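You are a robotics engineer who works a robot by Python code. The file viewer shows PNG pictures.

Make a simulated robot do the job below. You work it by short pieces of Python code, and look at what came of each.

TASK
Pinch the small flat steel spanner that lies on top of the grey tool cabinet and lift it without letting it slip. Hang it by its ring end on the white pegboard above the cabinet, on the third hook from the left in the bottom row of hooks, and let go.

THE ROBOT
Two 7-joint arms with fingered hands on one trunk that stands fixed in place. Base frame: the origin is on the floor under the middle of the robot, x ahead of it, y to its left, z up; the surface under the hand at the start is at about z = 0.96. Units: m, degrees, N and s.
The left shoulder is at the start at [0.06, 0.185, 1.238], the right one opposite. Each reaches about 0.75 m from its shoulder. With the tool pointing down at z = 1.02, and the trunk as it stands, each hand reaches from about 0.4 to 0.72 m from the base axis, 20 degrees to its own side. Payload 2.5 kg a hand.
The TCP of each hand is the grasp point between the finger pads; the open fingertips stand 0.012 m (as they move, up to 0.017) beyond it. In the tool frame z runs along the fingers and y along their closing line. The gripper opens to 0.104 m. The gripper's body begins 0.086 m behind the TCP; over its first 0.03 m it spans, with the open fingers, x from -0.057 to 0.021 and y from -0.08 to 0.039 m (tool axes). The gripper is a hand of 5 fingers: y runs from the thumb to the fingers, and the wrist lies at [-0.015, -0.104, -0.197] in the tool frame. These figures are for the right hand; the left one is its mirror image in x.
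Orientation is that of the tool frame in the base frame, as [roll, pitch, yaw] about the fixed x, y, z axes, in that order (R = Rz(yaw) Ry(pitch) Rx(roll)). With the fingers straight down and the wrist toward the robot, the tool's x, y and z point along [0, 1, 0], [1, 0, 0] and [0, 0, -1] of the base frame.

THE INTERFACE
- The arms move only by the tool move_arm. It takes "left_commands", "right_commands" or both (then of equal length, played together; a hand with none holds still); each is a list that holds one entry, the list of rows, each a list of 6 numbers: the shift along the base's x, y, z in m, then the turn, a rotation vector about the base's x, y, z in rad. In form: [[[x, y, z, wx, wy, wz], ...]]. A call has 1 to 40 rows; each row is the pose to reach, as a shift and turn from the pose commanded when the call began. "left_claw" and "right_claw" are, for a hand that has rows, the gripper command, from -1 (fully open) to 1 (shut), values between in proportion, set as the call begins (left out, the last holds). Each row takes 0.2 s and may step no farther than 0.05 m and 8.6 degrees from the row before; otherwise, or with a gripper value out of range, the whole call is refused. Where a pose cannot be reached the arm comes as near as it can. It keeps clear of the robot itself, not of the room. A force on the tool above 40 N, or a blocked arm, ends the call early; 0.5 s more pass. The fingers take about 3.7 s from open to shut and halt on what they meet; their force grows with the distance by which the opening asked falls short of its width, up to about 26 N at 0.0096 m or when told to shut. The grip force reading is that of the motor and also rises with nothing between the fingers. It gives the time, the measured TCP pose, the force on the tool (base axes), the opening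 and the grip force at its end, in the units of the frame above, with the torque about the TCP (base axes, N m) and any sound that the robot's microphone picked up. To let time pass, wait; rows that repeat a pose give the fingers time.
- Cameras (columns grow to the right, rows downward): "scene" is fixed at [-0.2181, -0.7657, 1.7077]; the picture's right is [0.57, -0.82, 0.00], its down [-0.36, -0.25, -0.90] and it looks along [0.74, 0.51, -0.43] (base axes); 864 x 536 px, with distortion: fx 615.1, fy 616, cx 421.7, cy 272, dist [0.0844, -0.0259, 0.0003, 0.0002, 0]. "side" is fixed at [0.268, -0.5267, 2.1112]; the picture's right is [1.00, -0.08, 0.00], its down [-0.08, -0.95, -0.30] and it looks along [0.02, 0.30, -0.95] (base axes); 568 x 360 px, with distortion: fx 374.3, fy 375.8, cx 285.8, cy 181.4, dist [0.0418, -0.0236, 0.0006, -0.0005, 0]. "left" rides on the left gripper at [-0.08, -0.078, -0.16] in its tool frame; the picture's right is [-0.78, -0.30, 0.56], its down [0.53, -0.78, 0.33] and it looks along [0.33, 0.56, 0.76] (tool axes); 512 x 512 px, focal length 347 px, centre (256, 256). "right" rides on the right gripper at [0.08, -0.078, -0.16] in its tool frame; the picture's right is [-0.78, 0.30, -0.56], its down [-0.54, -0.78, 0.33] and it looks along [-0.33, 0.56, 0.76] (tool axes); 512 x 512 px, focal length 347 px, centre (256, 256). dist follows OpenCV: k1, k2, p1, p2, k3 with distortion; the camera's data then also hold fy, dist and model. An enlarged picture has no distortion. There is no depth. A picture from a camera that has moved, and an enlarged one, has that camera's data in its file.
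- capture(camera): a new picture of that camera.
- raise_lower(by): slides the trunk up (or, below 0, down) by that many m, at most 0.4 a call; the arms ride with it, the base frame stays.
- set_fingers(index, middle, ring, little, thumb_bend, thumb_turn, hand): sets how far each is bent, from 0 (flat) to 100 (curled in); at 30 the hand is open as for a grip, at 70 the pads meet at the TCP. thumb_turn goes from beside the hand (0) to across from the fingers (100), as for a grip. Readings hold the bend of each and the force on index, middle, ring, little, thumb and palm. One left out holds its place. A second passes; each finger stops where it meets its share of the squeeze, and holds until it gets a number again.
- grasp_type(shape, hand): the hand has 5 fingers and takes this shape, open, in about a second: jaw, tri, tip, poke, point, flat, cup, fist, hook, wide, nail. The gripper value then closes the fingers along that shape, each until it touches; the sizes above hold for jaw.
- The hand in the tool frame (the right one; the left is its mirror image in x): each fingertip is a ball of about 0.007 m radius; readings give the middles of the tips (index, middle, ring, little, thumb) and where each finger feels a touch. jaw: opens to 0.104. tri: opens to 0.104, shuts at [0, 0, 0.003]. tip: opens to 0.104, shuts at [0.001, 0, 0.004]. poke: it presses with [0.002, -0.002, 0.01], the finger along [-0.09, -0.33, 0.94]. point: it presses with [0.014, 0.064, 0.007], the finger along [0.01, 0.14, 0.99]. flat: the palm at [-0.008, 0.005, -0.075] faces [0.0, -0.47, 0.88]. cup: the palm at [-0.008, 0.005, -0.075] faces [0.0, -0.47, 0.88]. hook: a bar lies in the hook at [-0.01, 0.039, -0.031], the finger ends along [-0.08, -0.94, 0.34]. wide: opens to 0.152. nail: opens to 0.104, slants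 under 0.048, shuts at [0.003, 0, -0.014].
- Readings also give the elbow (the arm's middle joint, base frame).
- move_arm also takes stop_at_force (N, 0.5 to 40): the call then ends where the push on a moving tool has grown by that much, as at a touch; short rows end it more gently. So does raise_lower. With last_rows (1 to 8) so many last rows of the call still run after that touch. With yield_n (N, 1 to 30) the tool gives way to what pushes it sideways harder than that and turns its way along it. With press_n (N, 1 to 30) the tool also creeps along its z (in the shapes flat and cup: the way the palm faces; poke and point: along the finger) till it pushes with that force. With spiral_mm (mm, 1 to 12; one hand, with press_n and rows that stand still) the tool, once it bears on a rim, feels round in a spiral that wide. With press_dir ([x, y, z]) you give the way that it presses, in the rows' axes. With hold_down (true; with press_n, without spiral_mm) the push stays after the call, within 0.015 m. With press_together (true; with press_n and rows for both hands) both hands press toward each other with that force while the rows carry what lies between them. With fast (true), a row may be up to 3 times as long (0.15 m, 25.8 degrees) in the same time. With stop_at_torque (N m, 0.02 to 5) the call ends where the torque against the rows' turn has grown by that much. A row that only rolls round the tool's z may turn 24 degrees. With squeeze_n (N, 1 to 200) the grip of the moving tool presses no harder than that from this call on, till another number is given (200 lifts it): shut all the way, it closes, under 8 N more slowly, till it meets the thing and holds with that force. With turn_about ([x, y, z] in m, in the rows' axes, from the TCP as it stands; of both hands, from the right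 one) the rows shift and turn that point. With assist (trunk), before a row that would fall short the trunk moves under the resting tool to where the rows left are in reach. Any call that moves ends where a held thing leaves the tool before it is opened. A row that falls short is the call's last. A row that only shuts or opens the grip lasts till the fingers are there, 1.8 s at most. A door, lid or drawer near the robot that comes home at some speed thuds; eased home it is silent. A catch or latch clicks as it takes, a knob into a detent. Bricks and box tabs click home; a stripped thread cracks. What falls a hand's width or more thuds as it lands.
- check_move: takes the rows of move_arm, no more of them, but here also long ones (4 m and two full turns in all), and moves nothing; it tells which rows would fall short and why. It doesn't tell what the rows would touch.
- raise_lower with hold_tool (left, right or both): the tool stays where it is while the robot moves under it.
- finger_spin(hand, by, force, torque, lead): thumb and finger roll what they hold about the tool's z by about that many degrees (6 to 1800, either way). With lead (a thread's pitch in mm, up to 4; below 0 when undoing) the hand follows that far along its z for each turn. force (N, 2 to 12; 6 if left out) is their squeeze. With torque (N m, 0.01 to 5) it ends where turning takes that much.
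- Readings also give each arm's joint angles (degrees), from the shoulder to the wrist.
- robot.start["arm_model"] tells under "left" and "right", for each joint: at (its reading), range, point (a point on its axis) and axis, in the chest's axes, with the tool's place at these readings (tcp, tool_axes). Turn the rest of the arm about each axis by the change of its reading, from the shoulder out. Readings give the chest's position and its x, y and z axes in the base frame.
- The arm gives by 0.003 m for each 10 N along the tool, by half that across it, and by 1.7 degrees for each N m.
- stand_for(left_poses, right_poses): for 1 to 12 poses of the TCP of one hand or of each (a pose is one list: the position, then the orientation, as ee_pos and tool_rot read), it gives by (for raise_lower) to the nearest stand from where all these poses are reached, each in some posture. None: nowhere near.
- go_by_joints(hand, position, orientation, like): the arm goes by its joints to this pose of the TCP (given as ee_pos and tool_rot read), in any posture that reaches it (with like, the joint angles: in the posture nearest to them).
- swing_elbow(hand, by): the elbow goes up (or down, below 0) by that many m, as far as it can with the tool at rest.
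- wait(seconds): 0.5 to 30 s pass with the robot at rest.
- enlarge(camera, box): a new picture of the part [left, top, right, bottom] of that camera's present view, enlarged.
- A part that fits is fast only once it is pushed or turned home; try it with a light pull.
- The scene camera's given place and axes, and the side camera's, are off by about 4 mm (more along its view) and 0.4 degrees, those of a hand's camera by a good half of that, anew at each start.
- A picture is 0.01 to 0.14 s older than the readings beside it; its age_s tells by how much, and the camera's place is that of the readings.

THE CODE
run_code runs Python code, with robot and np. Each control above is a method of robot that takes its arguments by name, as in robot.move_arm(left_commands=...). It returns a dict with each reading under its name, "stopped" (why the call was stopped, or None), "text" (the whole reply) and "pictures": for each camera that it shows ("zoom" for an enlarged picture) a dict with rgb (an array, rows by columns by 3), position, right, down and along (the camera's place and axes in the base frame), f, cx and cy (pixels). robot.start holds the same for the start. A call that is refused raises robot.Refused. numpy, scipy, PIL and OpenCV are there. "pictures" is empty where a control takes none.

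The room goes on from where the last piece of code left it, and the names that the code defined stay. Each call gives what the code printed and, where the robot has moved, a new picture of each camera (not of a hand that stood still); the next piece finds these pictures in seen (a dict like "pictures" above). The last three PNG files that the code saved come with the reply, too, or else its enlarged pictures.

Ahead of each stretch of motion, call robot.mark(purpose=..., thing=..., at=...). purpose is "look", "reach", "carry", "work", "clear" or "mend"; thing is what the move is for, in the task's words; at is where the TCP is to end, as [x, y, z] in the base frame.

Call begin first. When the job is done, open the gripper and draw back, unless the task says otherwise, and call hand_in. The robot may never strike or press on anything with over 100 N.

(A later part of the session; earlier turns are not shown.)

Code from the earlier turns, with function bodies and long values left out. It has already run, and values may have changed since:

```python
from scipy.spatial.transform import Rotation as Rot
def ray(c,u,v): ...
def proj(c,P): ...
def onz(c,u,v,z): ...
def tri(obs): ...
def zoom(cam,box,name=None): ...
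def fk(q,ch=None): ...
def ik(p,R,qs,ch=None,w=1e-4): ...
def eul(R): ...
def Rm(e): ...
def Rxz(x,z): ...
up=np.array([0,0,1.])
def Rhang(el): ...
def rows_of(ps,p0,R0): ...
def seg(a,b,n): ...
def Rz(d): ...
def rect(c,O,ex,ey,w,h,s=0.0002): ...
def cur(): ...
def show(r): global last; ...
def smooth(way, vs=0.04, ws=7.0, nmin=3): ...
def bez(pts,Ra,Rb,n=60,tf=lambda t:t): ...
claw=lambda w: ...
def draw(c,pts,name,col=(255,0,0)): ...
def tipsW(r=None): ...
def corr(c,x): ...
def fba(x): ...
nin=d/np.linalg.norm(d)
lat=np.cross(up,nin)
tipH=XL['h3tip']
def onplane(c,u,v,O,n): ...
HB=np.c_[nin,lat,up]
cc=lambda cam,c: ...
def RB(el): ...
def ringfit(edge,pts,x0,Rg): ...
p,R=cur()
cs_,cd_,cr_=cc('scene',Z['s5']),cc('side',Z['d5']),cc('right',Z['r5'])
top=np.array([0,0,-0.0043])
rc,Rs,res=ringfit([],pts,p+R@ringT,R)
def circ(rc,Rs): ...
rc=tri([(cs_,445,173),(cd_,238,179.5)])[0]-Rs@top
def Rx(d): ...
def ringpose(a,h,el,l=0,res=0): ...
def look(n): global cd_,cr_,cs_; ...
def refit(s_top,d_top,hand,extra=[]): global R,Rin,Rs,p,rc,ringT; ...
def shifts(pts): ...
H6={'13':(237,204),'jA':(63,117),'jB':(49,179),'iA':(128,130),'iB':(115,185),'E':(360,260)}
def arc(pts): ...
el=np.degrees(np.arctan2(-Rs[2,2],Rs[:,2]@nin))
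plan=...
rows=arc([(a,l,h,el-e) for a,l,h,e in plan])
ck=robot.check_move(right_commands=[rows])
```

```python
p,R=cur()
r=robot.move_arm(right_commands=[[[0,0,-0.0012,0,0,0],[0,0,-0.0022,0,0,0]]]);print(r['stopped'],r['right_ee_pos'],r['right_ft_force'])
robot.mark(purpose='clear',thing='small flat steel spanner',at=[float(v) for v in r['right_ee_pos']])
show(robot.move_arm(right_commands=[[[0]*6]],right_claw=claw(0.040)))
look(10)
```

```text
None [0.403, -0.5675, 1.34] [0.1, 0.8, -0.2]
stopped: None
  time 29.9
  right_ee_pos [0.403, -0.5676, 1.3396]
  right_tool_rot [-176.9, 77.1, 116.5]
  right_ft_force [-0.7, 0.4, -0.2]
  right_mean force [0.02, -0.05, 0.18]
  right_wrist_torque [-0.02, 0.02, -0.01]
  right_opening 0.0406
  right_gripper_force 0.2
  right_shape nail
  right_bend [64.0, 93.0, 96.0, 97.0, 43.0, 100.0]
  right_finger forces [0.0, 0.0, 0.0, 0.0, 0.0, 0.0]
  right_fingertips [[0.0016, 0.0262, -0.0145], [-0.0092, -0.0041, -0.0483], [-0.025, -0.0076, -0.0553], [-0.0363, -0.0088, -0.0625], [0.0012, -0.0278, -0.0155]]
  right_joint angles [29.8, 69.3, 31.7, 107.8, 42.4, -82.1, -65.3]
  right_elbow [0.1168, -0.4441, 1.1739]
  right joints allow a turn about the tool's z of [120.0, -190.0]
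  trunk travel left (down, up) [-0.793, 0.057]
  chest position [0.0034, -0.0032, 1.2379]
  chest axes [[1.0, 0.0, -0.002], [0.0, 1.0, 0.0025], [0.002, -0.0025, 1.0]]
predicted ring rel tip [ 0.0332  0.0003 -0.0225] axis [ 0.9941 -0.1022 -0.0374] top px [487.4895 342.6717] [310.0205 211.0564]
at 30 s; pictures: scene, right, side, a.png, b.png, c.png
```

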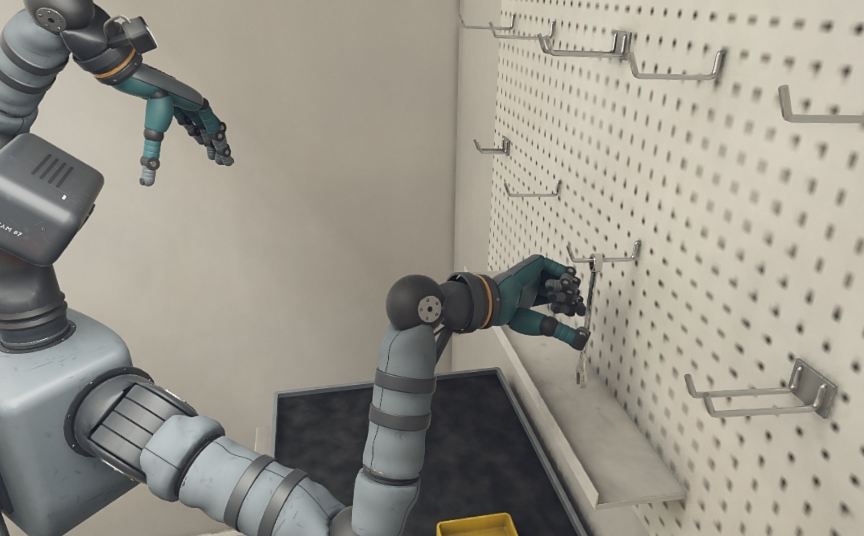

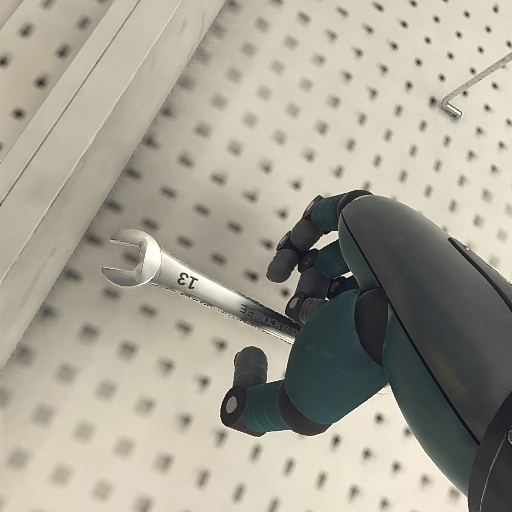

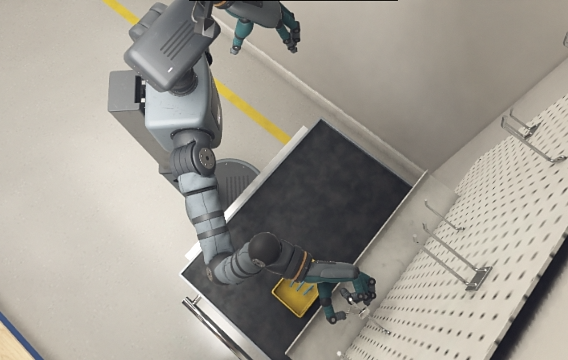

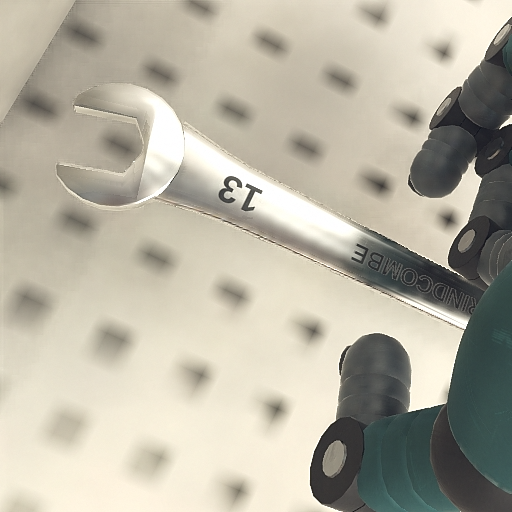

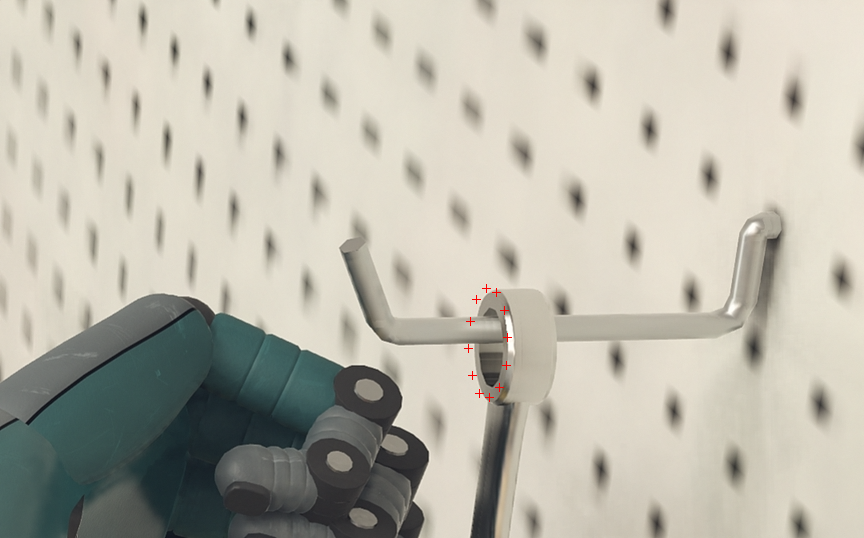

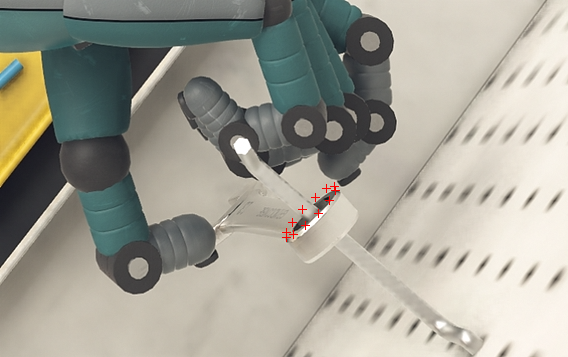

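```python
p,R=cur()
end=p-nin*0.14-up*0.008
path=smooth(bez([p,p-nin*0.04-up*0.008,end],R,R),vs=0.03)
rows=rows_of(path,p,R);ck=robot.check_move(right_commands=[rows]);print(ck['text'])
if 'every row' in ck['text']:
    robot.mark(purpose='clear',thing='small flat steel spanner',at=[float(v) for v in end])
    show(robot.move_arm(right_commands=[rows],right_claw=-1))
    zoom('scene',[490,225,730,405],'a');zoom('right',[130,130,430,430],'b')
```

```text
every row is in reach
right fingertips at the last pose, as now bent (base frame): [[0.322, -0.445, 1.333], [0.282, -0.429, 1.351], [0.277, -0.427, 1.369], [0.274, -0.423, 1.381], [0.271, -0.467, 1.334]]
stopped: None
  time 32.0
  right_ee_pos [0.3032, -0.4697, 1.3306]
  right_tool_rot [-176.4, 77.1, 116.9]
  right_ft_force [0.0, 0.1, 0.0]
  right_wrist_torque [0.0, 0.03, 0.01]
  right_opening 0.0973
  right_gripper_force 0.0
  right_shape nail
  right_bend [31.0, 93.0, 95.0, 96.0, 30.0, 97.0]
  right_finger forces [0.0, 0.1, 0.0, 0.1, 0.0, 0.0]
  right_fingertips [[0.0001, 0.059, 0.0018], [-0.0092, -0.0041, -0.0483], [-0.0246, -0.0074, -0.0547], [-0.0364, -0.009, -0.0615], [0.0012, -0.0589, 0.0017]]
  right_joint angles [20.2, 68.1, 54.4, 138.0, 52.6, -108.2, -53.1]
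  right_elbow [0.099, -0.4427, 1.1607]
  right joints allow a turn about the tool's z of [10.0, -170.0]
  trunk travel left (down, up) [-0.793, 0.057]
  chest position [0.003, -0.0029, 1.2377]
  chest axes [[1.0, 0.0, -0.0017], [0.0, 1.0, 0.0022], [0.0017, -0.0022, 1.0]]
at 33 s; pictures: scene, right, side, a.png, b.png
```

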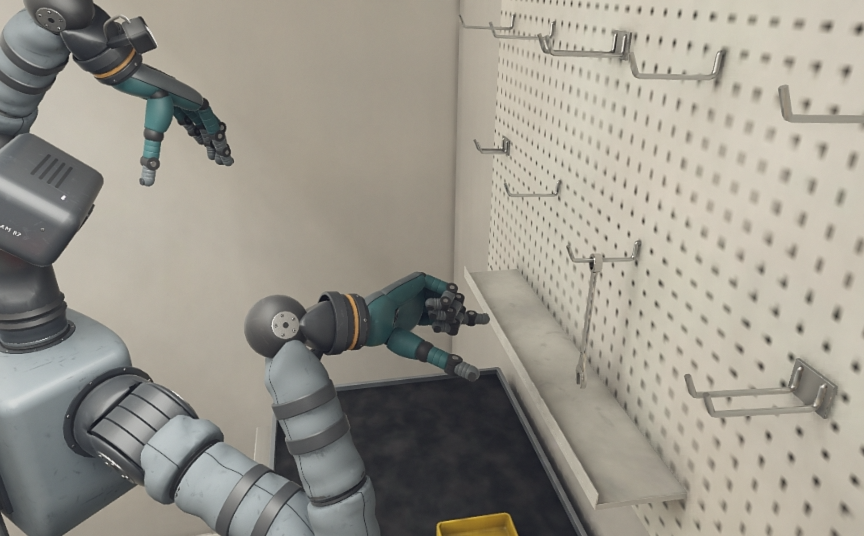

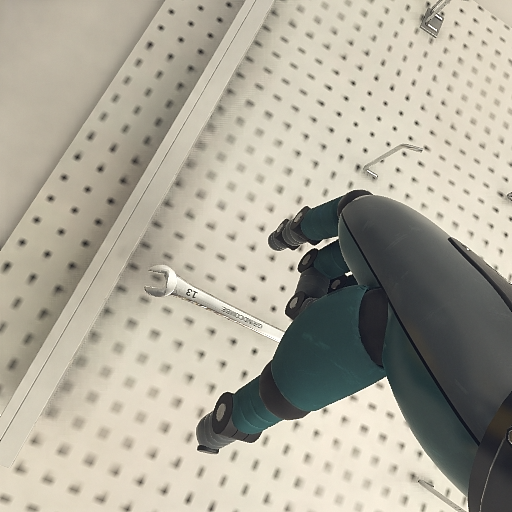

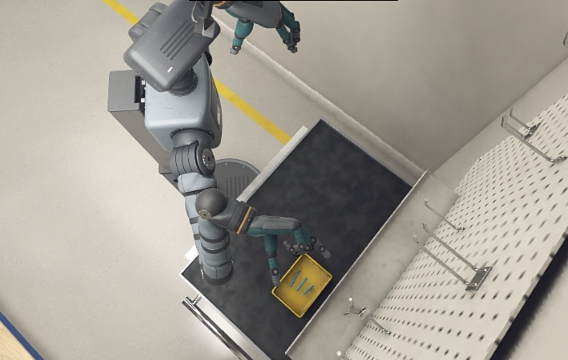

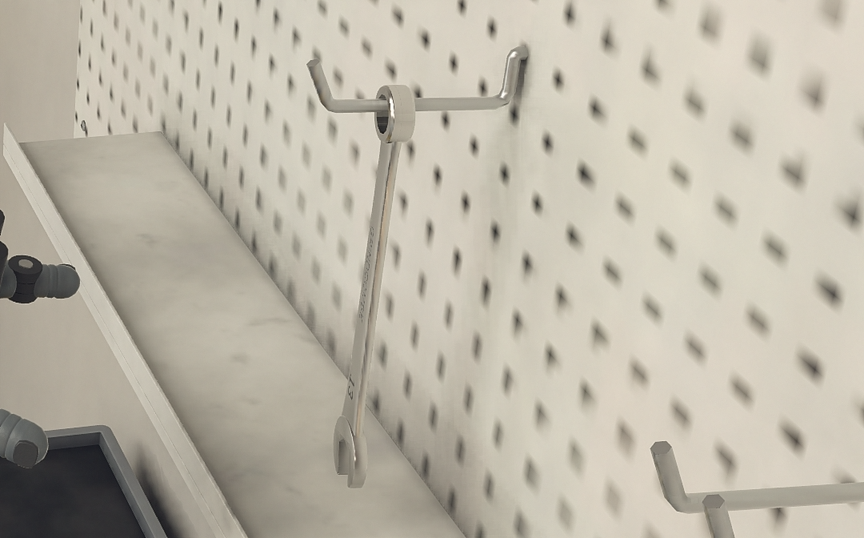

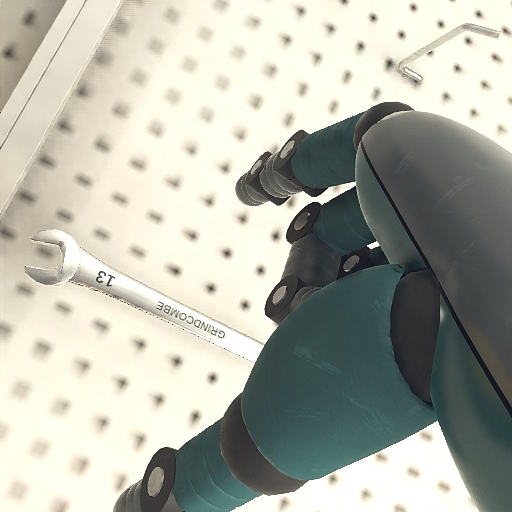

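Request:
hand_in()

```text
Handed in.
```

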